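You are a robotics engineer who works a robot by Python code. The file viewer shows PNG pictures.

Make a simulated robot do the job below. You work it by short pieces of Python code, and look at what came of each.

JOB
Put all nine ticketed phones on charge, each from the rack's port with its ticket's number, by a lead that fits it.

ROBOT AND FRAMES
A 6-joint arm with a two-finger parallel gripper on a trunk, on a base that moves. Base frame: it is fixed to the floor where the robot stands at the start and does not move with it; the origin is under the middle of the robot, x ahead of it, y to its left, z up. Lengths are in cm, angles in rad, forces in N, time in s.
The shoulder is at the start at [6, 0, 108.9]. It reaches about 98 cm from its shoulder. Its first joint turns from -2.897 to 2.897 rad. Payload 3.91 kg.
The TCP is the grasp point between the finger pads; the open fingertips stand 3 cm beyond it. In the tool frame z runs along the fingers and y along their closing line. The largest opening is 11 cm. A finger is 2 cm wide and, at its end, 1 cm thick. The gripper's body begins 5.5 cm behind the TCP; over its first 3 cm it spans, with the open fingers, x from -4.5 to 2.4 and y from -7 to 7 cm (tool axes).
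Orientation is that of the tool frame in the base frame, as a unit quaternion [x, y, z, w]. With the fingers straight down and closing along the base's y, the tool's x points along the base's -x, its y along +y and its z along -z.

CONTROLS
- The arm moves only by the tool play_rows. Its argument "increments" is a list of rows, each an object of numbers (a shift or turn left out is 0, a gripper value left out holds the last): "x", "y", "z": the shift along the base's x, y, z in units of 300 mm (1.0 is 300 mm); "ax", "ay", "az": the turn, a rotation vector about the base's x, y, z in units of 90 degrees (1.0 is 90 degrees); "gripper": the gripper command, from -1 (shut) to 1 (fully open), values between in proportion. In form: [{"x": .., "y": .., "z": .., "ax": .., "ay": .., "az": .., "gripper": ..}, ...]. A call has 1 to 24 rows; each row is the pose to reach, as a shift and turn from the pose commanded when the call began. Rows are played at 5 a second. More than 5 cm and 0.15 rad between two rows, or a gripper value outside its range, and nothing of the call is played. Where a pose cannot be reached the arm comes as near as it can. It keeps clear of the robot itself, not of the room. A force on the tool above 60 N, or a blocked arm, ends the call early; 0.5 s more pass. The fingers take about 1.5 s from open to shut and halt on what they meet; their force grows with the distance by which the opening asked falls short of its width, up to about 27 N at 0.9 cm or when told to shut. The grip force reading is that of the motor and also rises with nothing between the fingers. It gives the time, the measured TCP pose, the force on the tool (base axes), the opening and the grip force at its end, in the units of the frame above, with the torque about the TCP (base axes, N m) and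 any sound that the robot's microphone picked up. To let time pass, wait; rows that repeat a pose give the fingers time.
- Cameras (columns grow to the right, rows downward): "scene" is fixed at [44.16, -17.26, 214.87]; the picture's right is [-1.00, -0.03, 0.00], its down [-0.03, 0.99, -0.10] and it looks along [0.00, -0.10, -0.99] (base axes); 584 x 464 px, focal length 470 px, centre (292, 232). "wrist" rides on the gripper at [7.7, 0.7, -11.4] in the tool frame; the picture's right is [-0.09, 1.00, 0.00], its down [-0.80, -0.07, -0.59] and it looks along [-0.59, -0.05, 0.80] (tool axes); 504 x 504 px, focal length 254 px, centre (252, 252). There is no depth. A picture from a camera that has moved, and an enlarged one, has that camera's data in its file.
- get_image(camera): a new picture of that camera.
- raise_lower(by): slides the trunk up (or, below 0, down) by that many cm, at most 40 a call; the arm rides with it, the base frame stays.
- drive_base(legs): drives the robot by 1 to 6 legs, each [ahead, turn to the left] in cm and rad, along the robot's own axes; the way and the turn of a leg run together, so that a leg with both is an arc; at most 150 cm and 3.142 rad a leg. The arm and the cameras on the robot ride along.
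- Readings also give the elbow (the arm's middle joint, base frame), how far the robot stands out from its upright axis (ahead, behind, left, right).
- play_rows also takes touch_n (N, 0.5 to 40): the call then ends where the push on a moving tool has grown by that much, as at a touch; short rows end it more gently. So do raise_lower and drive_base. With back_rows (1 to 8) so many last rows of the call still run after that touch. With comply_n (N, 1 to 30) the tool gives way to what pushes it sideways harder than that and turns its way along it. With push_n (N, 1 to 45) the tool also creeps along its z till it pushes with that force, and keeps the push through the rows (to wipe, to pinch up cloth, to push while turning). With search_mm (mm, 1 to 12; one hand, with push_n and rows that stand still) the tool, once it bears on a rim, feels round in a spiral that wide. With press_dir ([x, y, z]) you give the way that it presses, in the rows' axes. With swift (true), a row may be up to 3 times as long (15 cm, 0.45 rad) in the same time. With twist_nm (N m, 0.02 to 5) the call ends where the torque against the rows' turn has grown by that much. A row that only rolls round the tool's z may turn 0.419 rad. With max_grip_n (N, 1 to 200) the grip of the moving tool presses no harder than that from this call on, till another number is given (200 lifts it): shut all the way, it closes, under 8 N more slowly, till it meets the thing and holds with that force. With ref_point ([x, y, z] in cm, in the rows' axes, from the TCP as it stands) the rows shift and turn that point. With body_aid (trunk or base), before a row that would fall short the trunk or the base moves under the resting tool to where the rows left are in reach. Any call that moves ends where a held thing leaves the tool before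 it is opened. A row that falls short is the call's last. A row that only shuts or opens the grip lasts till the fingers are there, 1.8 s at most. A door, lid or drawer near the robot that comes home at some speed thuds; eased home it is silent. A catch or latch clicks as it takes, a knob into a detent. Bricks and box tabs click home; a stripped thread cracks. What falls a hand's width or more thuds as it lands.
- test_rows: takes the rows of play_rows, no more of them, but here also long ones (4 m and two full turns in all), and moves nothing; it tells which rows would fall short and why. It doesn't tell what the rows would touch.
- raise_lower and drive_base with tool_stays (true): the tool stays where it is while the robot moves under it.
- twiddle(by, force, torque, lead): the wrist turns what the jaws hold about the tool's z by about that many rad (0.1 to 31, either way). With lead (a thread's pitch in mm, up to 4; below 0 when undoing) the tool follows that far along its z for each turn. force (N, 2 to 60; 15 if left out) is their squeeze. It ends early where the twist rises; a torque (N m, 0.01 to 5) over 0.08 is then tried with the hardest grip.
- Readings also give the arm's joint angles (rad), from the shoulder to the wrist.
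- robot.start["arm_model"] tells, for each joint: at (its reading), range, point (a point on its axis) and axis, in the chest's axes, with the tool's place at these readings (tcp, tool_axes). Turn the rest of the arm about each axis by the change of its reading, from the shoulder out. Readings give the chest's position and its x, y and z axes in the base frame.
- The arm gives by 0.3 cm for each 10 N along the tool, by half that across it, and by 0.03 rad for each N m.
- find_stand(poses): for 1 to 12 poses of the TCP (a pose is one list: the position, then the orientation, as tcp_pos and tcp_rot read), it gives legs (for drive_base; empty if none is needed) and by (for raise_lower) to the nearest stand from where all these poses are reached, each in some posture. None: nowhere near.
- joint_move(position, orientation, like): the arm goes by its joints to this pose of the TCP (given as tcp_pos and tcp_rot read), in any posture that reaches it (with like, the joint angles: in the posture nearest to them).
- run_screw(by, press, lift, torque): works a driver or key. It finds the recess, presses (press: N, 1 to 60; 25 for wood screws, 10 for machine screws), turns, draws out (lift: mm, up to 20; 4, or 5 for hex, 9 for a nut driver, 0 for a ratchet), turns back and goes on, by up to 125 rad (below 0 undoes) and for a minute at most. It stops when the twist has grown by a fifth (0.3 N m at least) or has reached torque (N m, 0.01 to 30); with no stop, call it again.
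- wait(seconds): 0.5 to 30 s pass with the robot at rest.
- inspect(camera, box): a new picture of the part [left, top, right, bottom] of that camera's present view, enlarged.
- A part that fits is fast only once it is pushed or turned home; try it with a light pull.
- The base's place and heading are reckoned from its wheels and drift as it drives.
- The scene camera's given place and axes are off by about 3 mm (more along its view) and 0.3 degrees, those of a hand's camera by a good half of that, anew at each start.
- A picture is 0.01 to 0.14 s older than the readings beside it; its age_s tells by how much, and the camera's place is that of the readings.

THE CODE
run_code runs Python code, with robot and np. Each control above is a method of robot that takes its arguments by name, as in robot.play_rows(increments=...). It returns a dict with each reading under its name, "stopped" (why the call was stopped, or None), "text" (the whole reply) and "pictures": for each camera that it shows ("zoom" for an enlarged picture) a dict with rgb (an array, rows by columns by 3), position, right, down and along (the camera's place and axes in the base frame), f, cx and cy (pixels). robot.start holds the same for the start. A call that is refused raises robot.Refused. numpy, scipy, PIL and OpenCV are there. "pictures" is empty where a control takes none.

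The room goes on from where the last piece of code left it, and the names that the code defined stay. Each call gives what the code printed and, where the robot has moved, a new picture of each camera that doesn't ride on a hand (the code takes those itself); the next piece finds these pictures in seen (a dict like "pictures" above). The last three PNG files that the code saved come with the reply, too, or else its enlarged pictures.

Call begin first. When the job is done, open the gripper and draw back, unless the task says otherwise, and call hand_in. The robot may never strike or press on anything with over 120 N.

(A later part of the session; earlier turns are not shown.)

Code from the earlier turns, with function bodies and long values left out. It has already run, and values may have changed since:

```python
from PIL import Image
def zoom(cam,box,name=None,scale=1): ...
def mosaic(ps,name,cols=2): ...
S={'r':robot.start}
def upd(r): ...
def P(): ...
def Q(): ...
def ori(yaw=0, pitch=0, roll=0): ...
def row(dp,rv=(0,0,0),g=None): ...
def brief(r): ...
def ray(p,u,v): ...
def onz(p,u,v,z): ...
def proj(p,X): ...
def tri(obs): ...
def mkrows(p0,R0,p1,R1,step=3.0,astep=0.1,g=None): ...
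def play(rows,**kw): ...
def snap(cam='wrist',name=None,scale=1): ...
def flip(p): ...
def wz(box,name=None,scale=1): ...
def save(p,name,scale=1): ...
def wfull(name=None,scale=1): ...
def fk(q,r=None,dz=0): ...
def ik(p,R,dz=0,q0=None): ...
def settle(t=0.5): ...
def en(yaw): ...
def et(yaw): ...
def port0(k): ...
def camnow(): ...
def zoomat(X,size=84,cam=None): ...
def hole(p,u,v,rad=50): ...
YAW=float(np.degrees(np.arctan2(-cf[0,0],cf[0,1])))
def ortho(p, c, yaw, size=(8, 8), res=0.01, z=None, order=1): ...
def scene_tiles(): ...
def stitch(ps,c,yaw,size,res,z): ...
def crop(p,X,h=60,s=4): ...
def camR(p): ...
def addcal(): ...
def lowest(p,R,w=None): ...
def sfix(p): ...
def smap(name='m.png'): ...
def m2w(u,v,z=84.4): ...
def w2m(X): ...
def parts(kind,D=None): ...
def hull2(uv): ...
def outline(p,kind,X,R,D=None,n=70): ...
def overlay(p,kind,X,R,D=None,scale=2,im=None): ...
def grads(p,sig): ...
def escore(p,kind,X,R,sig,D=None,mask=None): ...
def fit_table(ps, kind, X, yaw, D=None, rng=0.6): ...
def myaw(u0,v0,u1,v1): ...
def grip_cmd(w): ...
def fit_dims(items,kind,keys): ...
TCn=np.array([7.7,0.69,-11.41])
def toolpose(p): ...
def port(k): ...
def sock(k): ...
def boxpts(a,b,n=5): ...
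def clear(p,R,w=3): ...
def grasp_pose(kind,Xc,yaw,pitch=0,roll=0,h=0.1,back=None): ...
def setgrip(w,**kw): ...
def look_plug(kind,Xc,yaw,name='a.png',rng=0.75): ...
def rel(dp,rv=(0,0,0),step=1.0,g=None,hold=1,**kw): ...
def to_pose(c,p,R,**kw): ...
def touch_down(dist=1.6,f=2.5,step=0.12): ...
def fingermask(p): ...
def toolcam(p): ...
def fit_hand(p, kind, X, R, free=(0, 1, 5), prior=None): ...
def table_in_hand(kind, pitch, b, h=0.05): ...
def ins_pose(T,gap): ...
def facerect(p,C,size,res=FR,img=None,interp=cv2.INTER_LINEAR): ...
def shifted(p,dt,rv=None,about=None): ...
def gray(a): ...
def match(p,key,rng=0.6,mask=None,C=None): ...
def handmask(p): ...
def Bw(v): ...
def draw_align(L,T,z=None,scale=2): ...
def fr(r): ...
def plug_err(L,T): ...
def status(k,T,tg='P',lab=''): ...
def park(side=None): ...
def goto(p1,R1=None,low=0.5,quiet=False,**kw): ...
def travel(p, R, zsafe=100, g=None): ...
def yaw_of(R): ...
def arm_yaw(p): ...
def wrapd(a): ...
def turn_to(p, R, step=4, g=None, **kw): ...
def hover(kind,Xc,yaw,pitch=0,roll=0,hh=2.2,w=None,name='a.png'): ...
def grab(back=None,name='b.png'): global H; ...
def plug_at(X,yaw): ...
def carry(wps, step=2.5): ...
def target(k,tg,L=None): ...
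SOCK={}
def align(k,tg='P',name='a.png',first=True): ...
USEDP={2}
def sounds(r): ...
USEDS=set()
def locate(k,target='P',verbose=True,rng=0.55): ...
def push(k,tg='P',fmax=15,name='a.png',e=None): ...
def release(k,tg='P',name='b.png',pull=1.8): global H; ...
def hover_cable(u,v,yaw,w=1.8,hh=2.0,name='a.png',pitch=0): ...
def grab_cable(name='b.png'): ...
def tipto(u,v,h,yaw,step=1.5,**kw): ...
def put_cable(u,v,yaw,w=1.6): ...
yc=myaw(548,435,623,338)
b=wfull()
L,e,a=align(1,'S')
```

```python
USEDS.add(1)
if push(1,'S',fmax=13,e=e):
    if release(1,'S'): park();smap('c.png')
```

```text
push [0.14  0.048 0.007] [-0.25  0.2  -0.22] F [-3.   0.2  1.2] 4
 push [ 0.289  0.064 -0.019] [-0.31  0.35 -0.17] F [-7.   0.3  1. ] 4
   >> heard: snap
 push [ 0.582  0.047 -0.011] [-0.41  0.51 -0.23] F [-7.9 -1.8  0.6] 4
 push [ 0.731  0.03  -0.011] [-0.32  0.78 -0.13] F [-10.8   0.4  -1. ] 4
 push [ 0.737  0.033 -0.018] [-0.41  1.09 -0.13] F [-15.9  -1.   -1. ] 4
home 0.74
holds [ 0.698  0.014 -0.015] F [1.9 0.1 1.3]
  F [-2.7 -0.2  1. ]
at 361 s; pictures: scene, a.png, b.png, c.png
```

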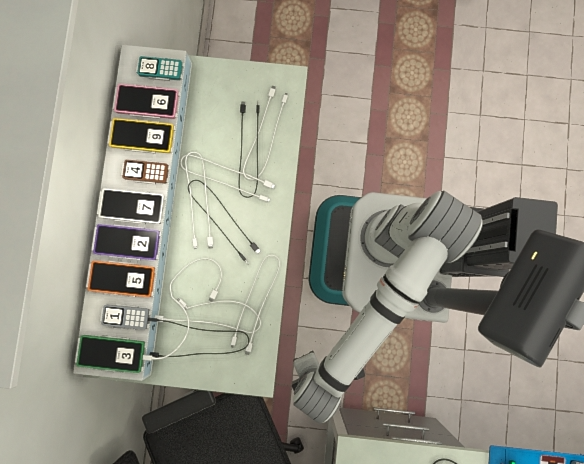

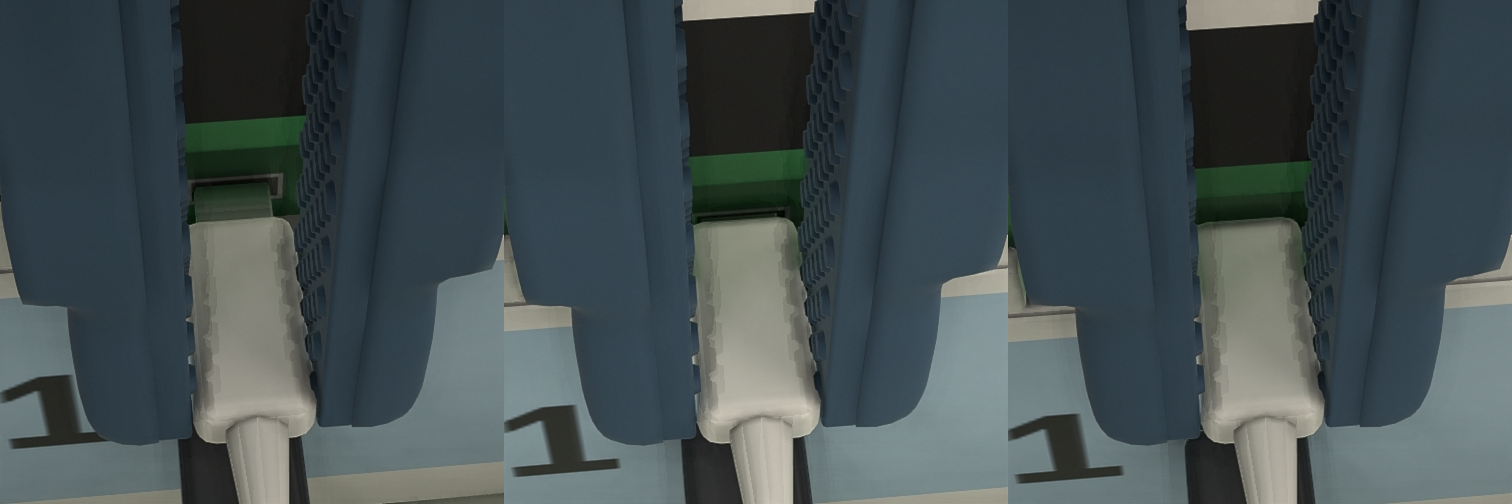

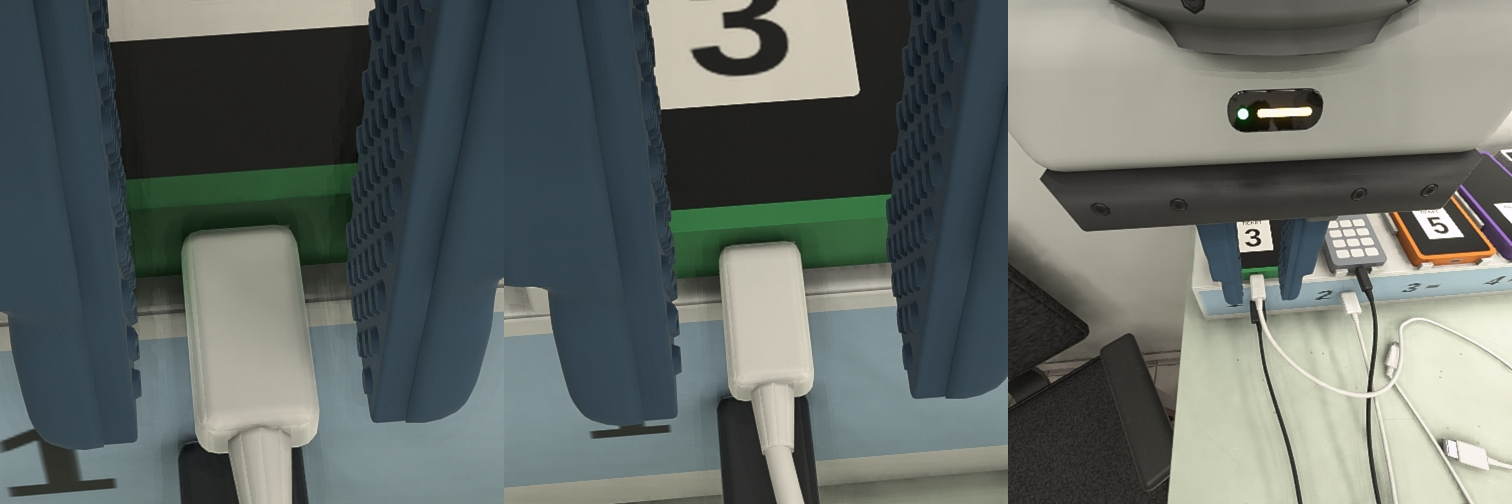

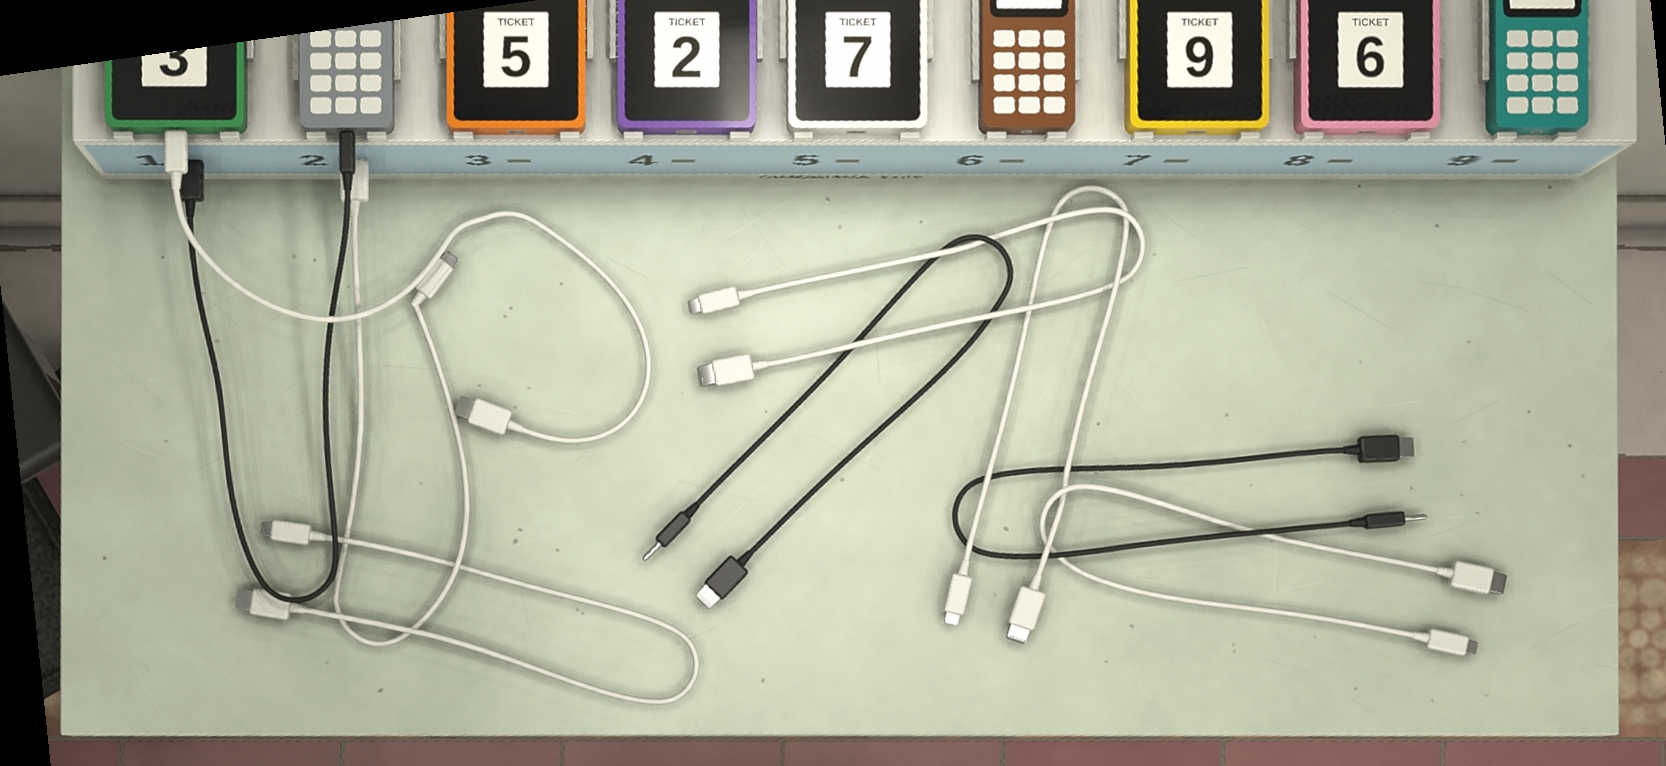

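```python
hover('A',m2w(489,416),myaw(512,425,458,405))
if grab(back=1.3):
    carry([(490,430,10,60),(580,560,24,YAW)])
    smap('c.png')
```

```text
clear (5.51, 11.76) j7 47
fit [ 66.65 -12.19  84.36] 64.9 score 4.15 shift [0.1  0.08]
touch t=367.4 p=[66.48, -12.32, 87.31] F=[0.1, -0.6, 0.7] T=[0.01, 0.05, 0.01] w=2.94 gf=0.4 stop=stopped in row 6: the force on the tool changed by as much as was asked; the commanded pose now lies on the row's line, as far along as the tool got
odd touch height 0.3100000000000023
at 367 s; pictures: scene, a.png, b.png
```

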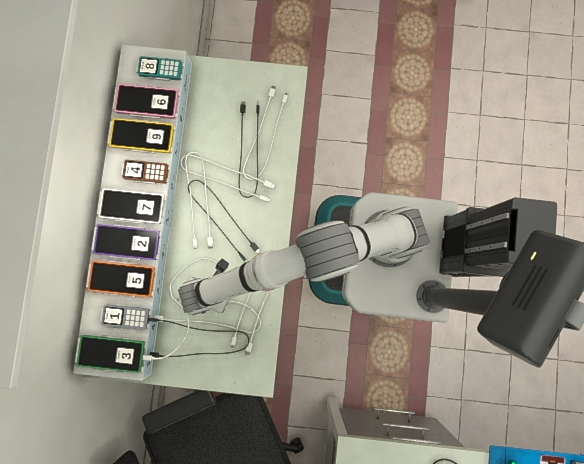

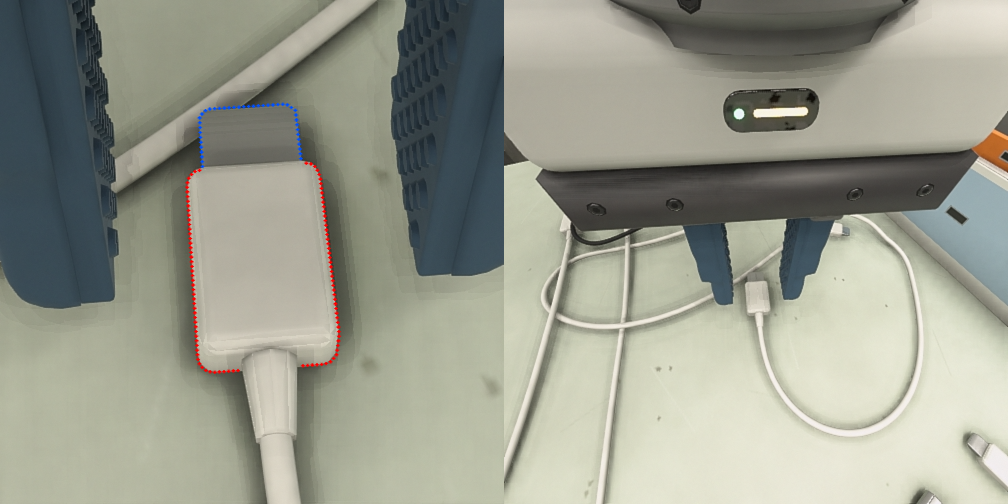

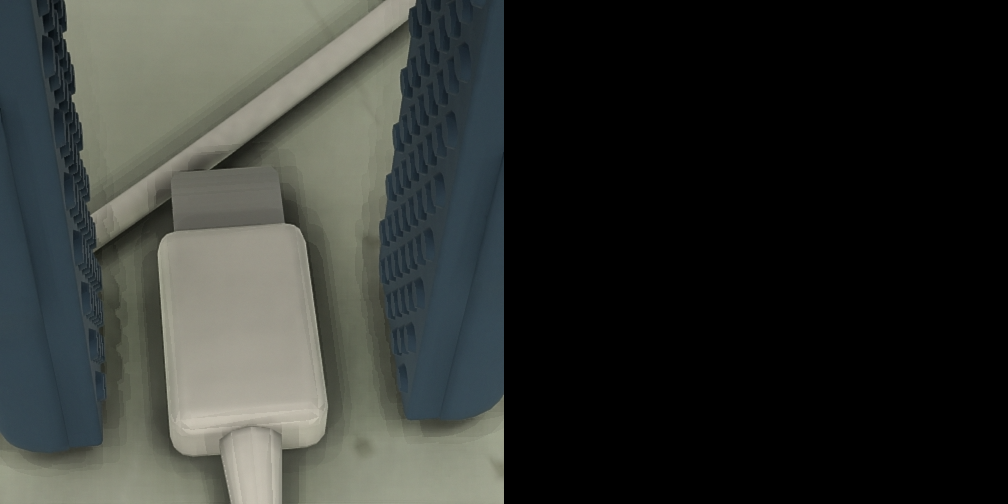

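```python
rel([0,0,1.5]);setgrip(2.2);settle()
h=S['hov'];Xc2,y2,c,im=look_plug('A',h['Xc'],h['yaw'],'a.png',rng=0.3);h.update(Xc=Xc2,yaw=y2,c=c)
if grab(back=1.55):
    carry([(490,430,10,60),(580,560,24,YAW)])
    smap('c.png')
```

```text
fit [ 66.65 -12.16  84.36] 65.0 score 4.19 shift [-0.    0.03]
touch t=372.5 p=[66.57, -12.47, 86.98] F=[-0.3, -0.3, 1.3] T=[0.02, 0.07, -0.03] w=2.22 gf=0.1 stop=stopped in row 9: the force on the tool changed by as much as was asked; the commanded pose now lies on the row's line, as far along as the tool got
grip t=374.2 p=[66.6, -12.5, 87.04] F=[0.3, 0.2, -0.2] T=[0.01, -0.03, 0.01] w=1.51 gf=26.5 stop=None
in hand [-1.404 -0.05   2.69 ] [0.079 0.123 0.004] [-0.225  0.   ] 3.7 3.63
  at (490, 430, 10, 60) F [0.0, 0.0, 0.3] w 1.51 
  at (580, 560, 24, -4.2435997738601605) F [0.3, 0.2, -0.3] w 1.51
at 379 s; pictures: scene, a.png, b.png, c.png
```

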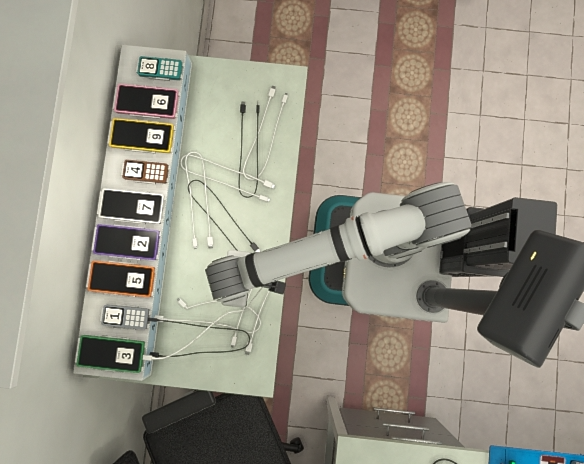

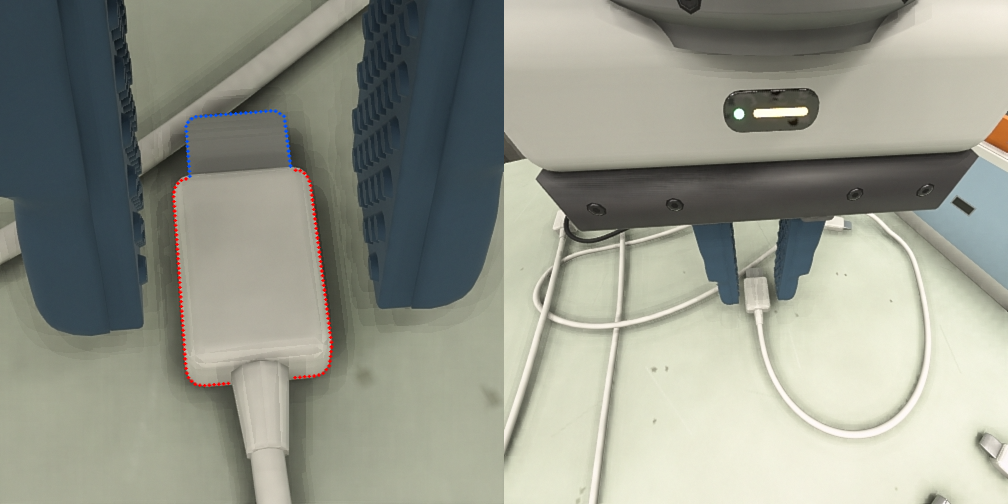

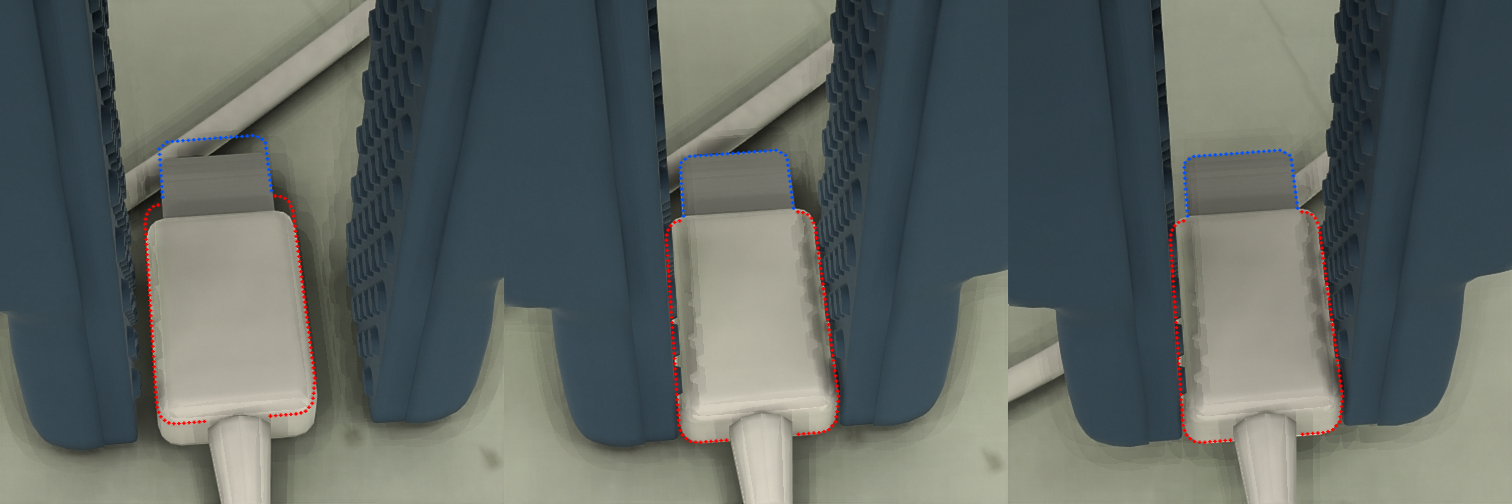

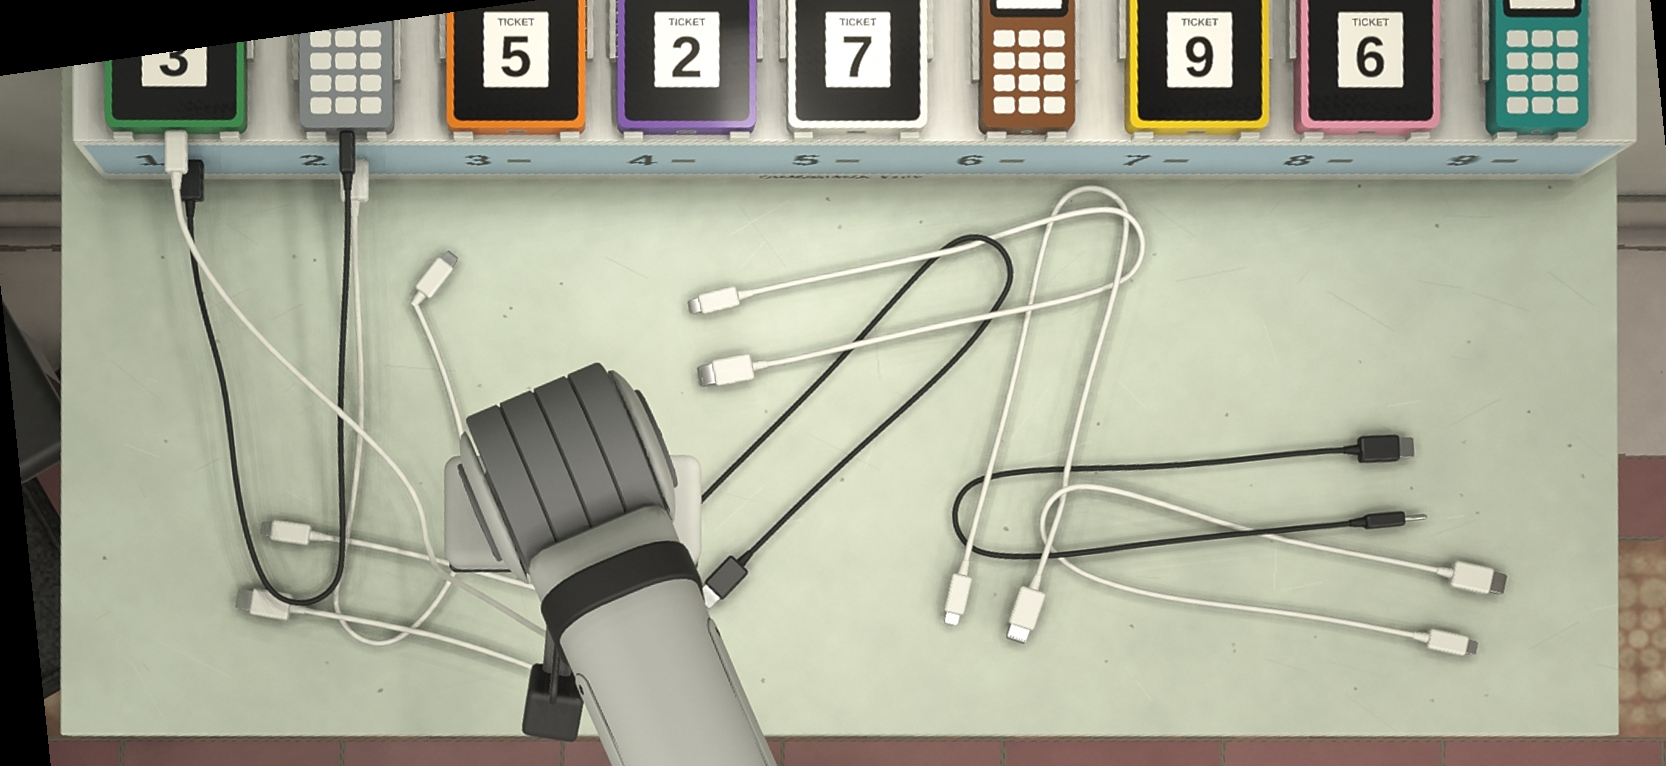

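```python
def aligned(e,a,L): return abs(e[1])<0.06 and abs(e[2])<0.06 and L['n']>=2 and e[0]>-0.7
def insert(k,tg):
    L,e,a=align(k,tg)
    if not aligned(e,a,L): print('not aligned');return False
    (USEDP if tg=='P' else USEDS).add(k)
    if not push(k,tg,fmax=15 if tg=='P' else 13,name='p.png',e=e): (USEDP if tg=='P' else USEDS).discard(k);return False
    if not release(k,tg): return False
    park();smap('c.png');
    Image.open('a.png').save('a.png');Image.open('b.png').save('b.png');Image.open('c.png').save('c.png')
    return True
carry([(545,420,14,YAW),(527,290,7,YAW)])
insert(3,'P')
```

```text
at (545, 420, 14, -4.2435997738601605) F [0.6, -0.5, 0.6] w 1.51 
  at (527, 290, 7, -4.2435997738601605) F [0.4, -0.5, 0.9] w 1.51 
 feats [('P3', 0.98), ('D4', 1.0), ('P4', 1.0), ('D5', 1.0), ('P5', 0.99)] res [ 0.1 -0.2  0.2  0.7 -0.8 -0.4  1.2 -0.1 -0.2 -0.4] corr [ 0.01 -0.03  0.12] [-0.17 -0.03 -0.01]
   [-1.312  0.029  0.301] [-0.08 -0.01  0.12] F [ 0.  -0.1 -0.3] 5
   [-0.354 -0.027 -0.184] [0.03 0.02 0.17] F [ 0.1  0.5 -0.2] 4
   [-0.335 -0.015 -0.019] [-0.03  0.01  0.15] F [ 0.1  0.2 -0.1] 4
 push [ 0.147 -0.032 -0.015] [-0.11  0.15  0.13] F [-2.8 -0.2  0.8] 3
 push [0.295 0.041 0.002] [-0.25  0.38 -0.  ] F [-5.5 -2.8  0.9] 3
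 push [ 0.45   0.009 -0.006] [-0.05  0.53  0.14] F [-10.    0.8   0.8] 3
 push [ 0.731  0.016 -0.019] [-0.24  0.73  0.09] F [-9.3 -1.3 -1.6] 3
   >> heard: snap
 push [ 0.944 -0.027 -0.067] [-0.05  0.88  0.19] F [-13.5   0.2   1.2] 2
 push [ 0.951 -0.032 -0.085] [-0.12  1.19  0.19] F [-19.   -0.2   1.8] 2
home 0.95
holds [ 0.947 -0.033 -0.07 ] F [ 2.  -0.2 -2.4]
  F [-0.5  2.5 -1.4]
at 412 s; pictures: scene, a.png, b.png, c.png
```

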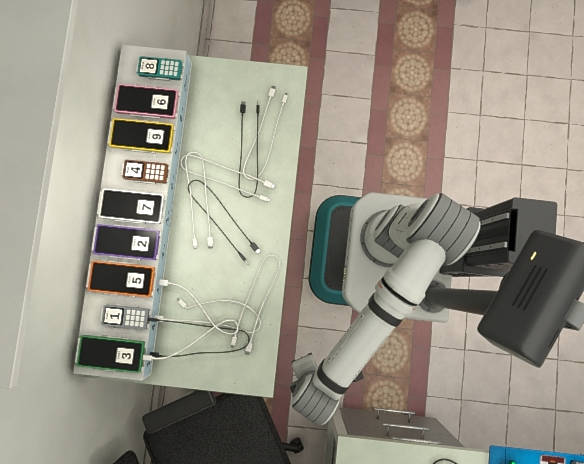

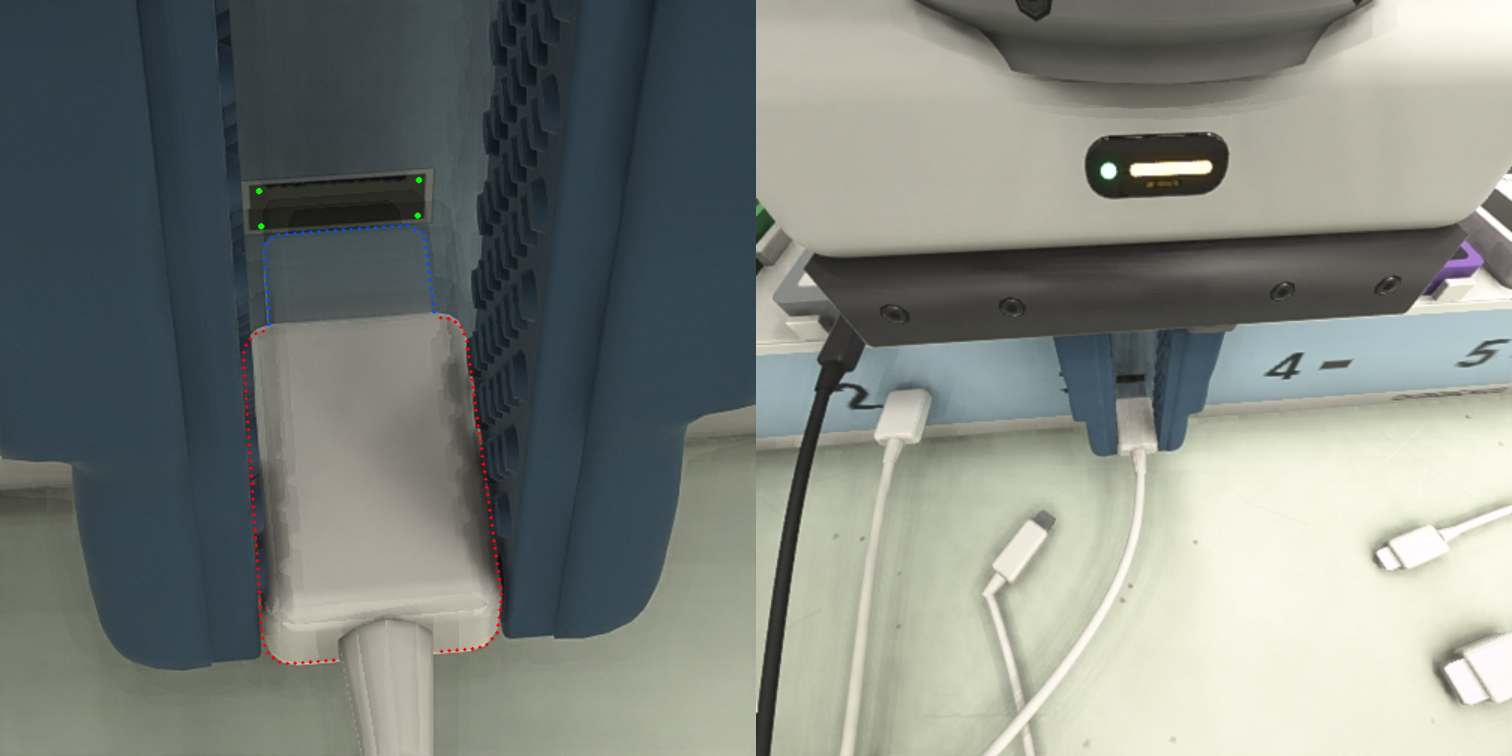

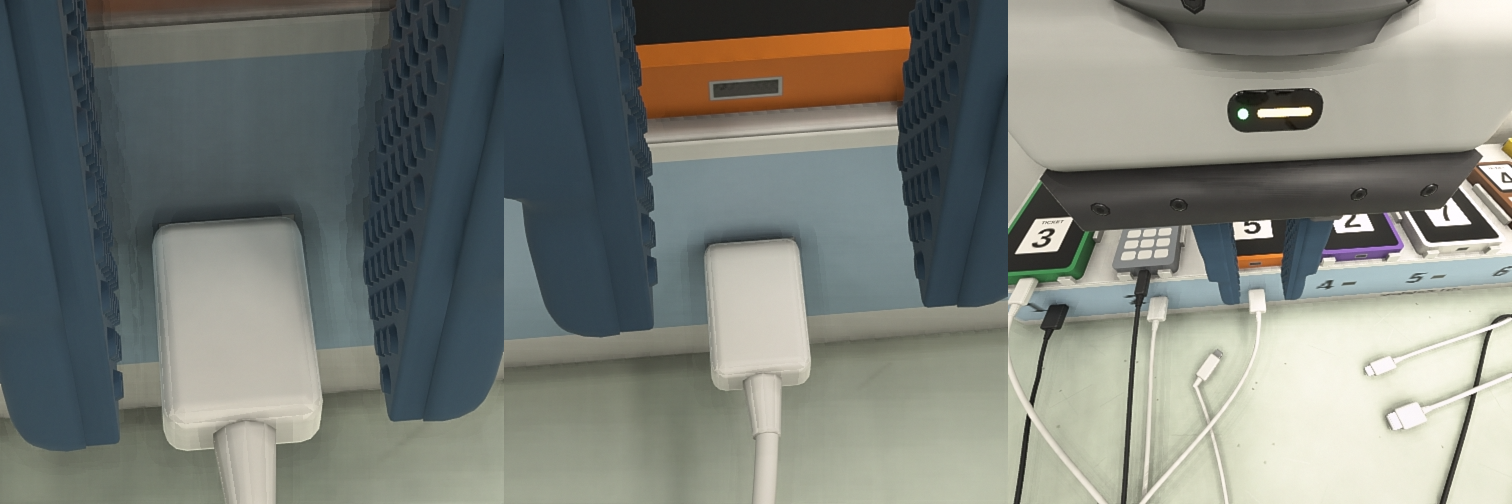

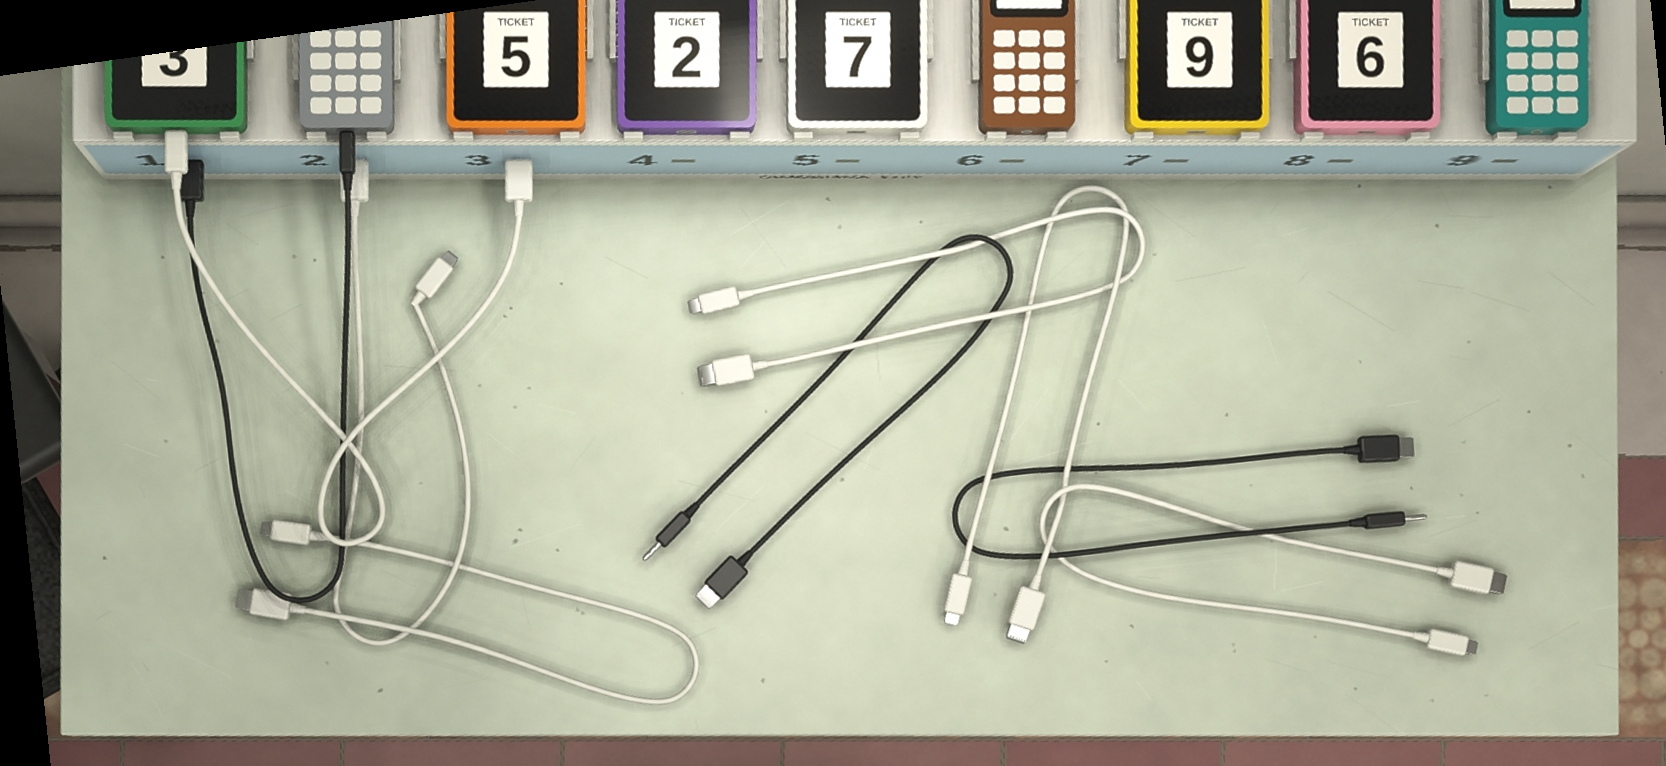

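```python
hover('A',m2w(733,369),myaw(755,365,699,375))
if grab(back=1.35):
    carry([(745,365,6,90),(847,300,7,YAW)])
```

```text
clear (3.35, 8.89) j7 94
fit [ 68.45 -26.77  84.36] 96.3 score 4.13 shift [0.17 0.31]
touch t=419.7 p=[68.34, -27.13, 86.91] F=[-0.9, -0.5, 1.8] T=[-0.02, 0.03, 0.04] w=2.89 gf=0.2 stop=stopped in row 10: the force on the tool changed by as much as was asked; the commanded pose now lies on the row's line, as far along as the tool got
grip t=421.4 p=[68.32, -27.15, 86.92] F=[-0.6, 0.0, 0.3] T=[-0.01, 0.0, 0.03] w=1.49 gf=27.1 stop=None
in hand [-1.519 -0.048  2.69 ] [ 0.073  0.086 -0.021] [0.096 0.002] 4.05 3.06
  at (745, 365, 6, 90) F [1.0, 0.6, 0.0] w 1.49 
  at (847, 300, 7, -4.2435997738601605) F [-0.3, -0.9, -1.1] w 1.49
at 426 s; pictures: scene, a.png, b.png
```

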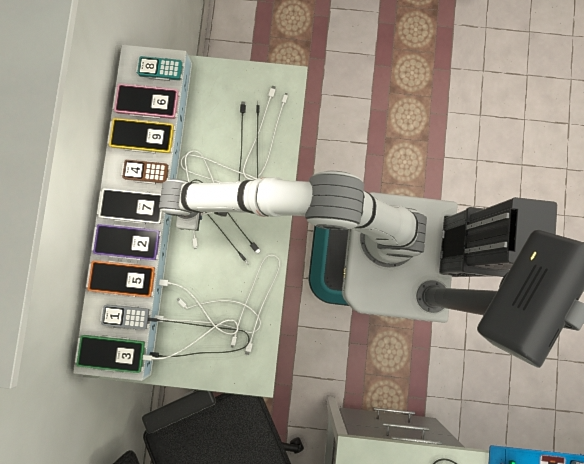

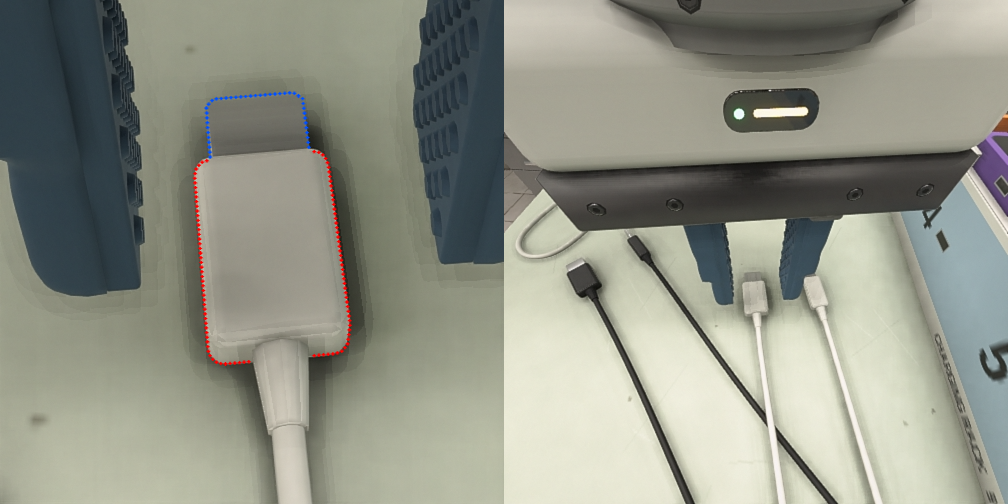

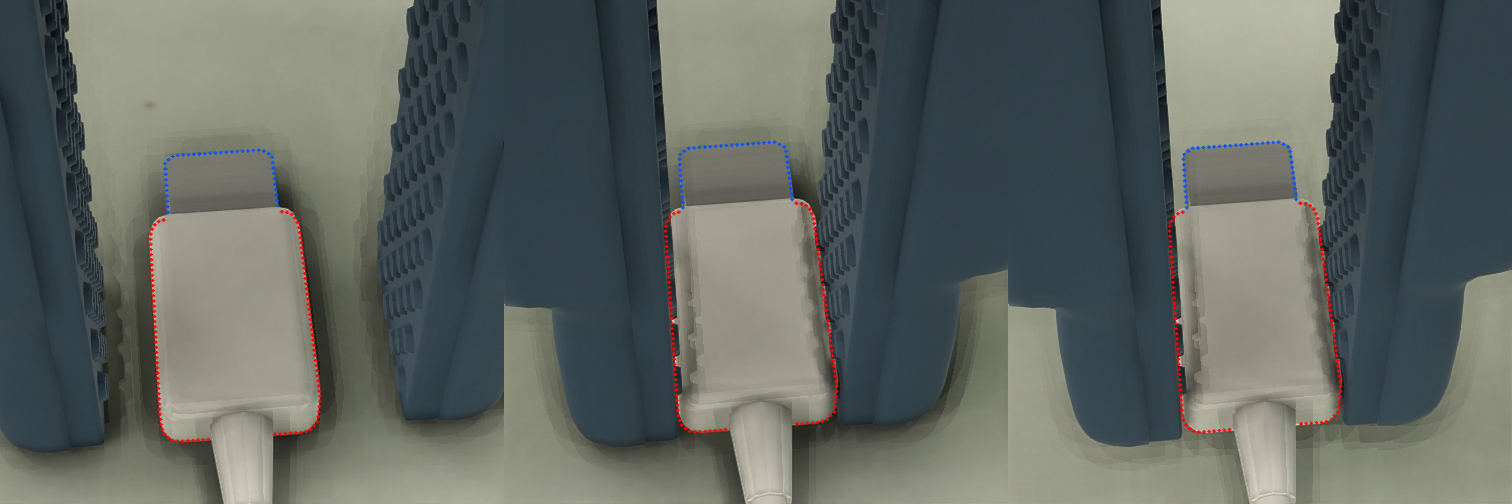

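```python
insert(5,'P')
```

```text
feats [('D4', 0.99), ('P4', 0.99), ('P5', 0.96), ('D6', 0.99), ('P6', 0.91), ('D7', 0.99), ('P7', 0.96)] res [-1.7  0.8  2.  -0.8  0.3 -0.4 -0.4  0.4 -0.6 -0.2  0.9  0.1  0.8 -0. ] corr [-0.17  0.08  0.21] [-0.04  0.01 -0.06]
   [-1.283  0.081  0.046] [-0.19  0.3  -0.44] F [ 0.1  0.3 -0.1] 7
   [-0.496  0.077 -0.031] [-0.1  -0.15  0.09] F [-0.2 -0.2 -0. ] 6
   [-0.369 -0.014 -0.064] [-0.05 -0.18  0.12] F [-0.  -0.1 -0.2] 6
   [-0.344 -0.115  0.009] [-0.06 -0.18  0.11] F [ 0.2 -0.1  0. ] 5
   [-0.333 -0.012 -0.034] [-0.04 -0.15  0.13] F [ 0.4 -0.4 -0.1] 6
 push [ 0.161 -0.017 -0.089] [-0.04  0.02  0.1 ] F [-2.3 -0.2  0. ] 4
 push [ 0.278 -0.019 -0.089] [-0.06  0.22  0.09] F [-5.7 -0.5 -1.2] 4
 push [ 0.448  0.001 -0.085] [-0.11  0.47  0.04] F [-9.4 -0.6 -0.6] 4
 push [ 0.715 -0.001 -0.079] [-0.03  0.51  0.09] F [-9.2 -1.  -1. ] 4
   >> heard: snap
 push [ 0.935 -0.013 -0.091] [0.1  0.84 0.17] F [-13.  -1.  -1.] 3
 push [ 0.938 -0.003 -0.087] [0.1  0.98 0.19] F [-16.4   0.5  -1.1] 3
home 0.94
holds [ 0.917 -0.002 -0.063] F [ 5.6 -1.9 -2.3]
  F [ 0.  -0.1 -1.5]
at 460 s; pictures: scene, a.png, b.png, c.png
```

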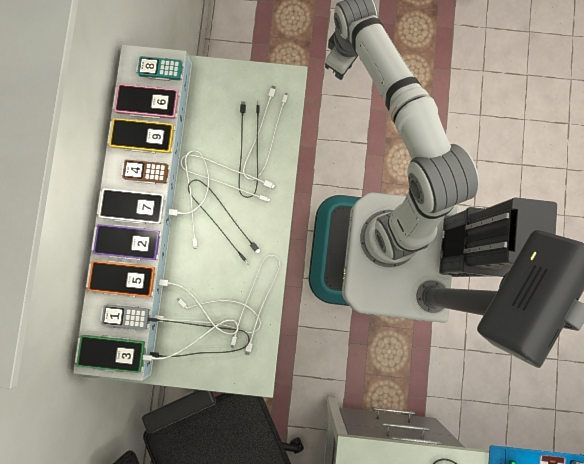

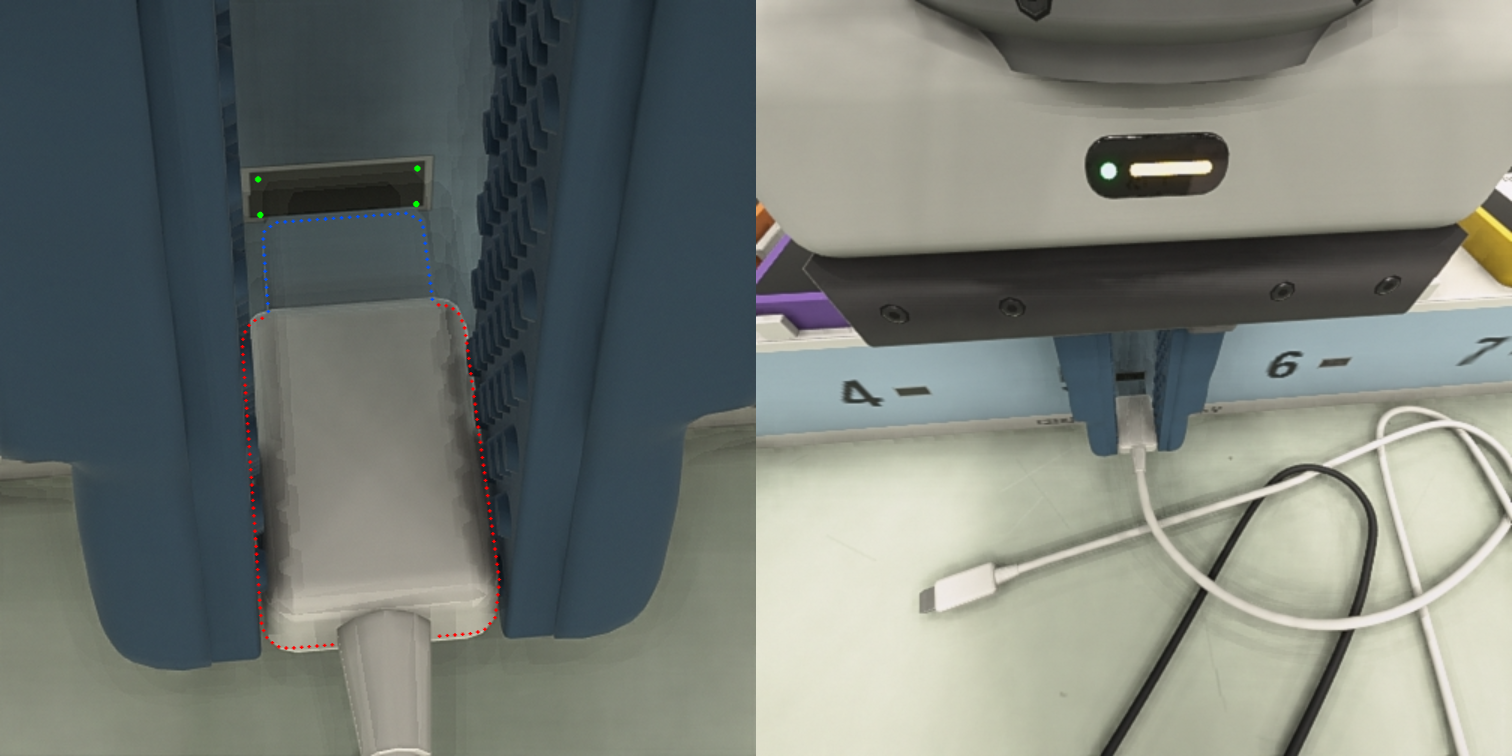

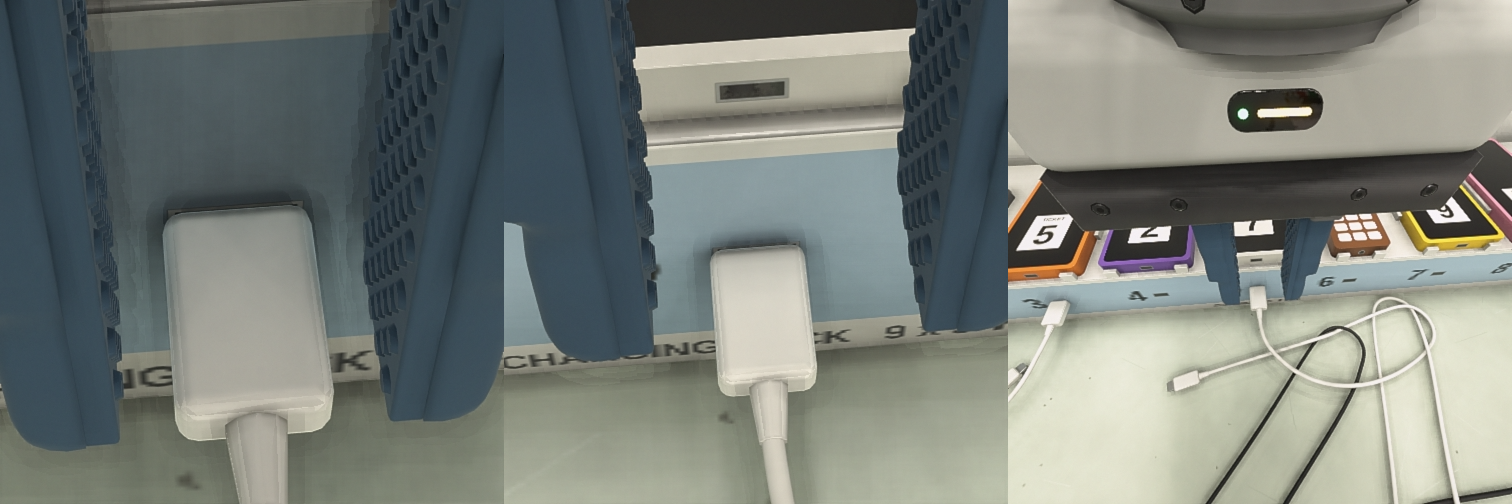

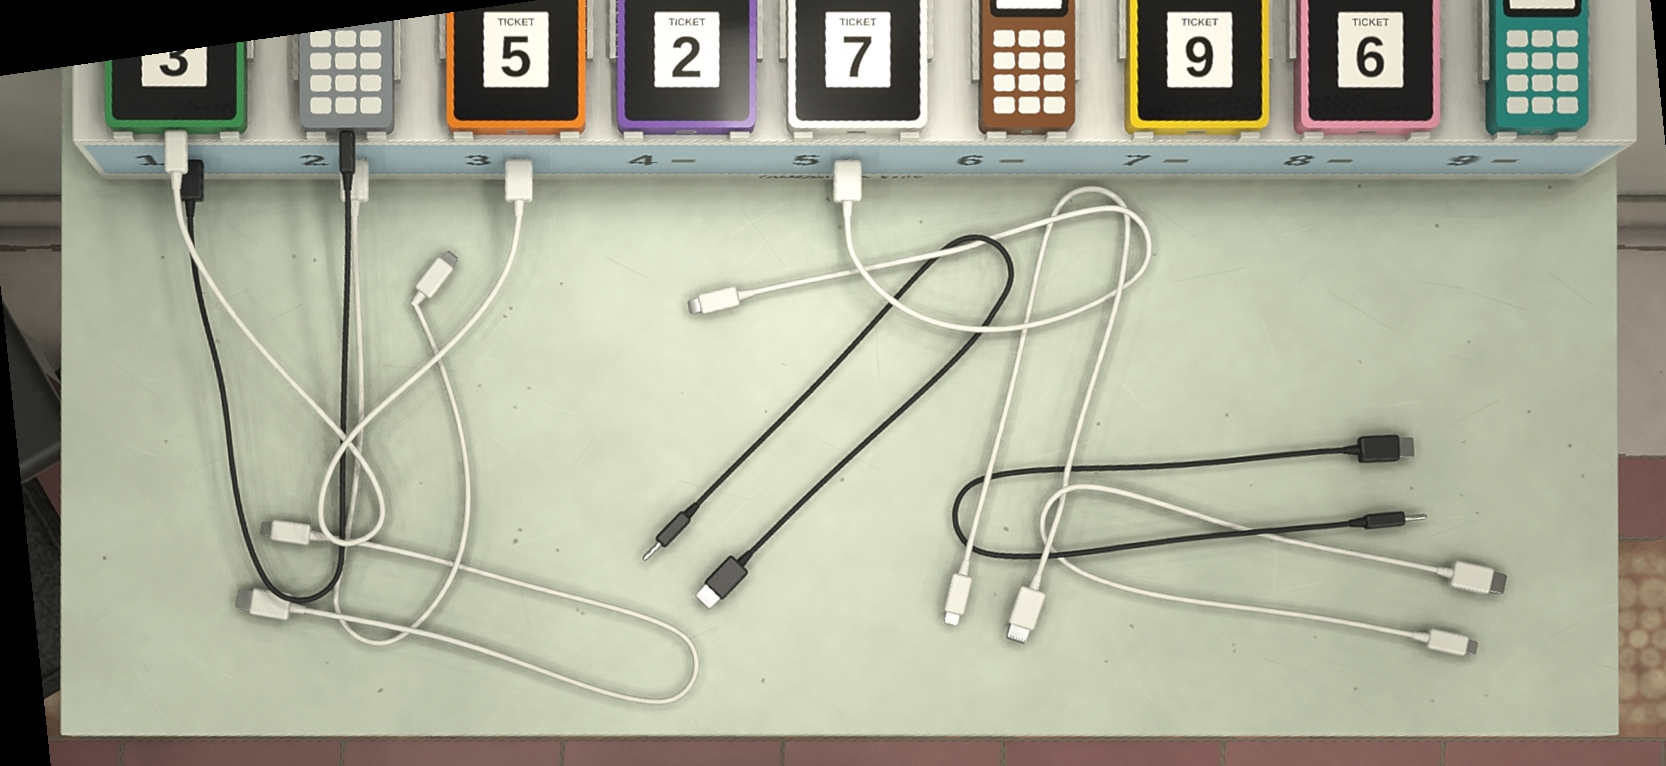

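```python
def gapview(k,lat=4.0):
    R=ori(YAW,0);cam=port(k)+Bw([-0.5,lat,21.5])
    travel(cam-R.apply(TCn),R,zsafe=102,g=grip_cmd(9));settle()
    c=camnow();out=[]
    for T in (port(k),SOCK[k]):
        z=zoomat(T-en(YAW)*0.8,84,c)
        out.append(ortho(z,T-en(YAW)*0.7,YAW,(3.6,3.0),0.01,z=T[2]+0.2))
    return np.vstack(out)
G=[gapview(k,-3.5 if k<5 else 3.5) for k in (1,2,3,5)]
mosaic(G,'a.png',4)
```

```text
out of reach, approached as far as the arm can: row 21 (row 21: the arm is stretched; short by 0.5 cm and 0.0 rad)
resid 4.51
out of reach, approached as far as the arm can: row 1 (row 1: the arm is stretched; short by 2.8 cm and 0.017 rad)
resid 5.87
at 475 s; pictures: scene, a.png
```

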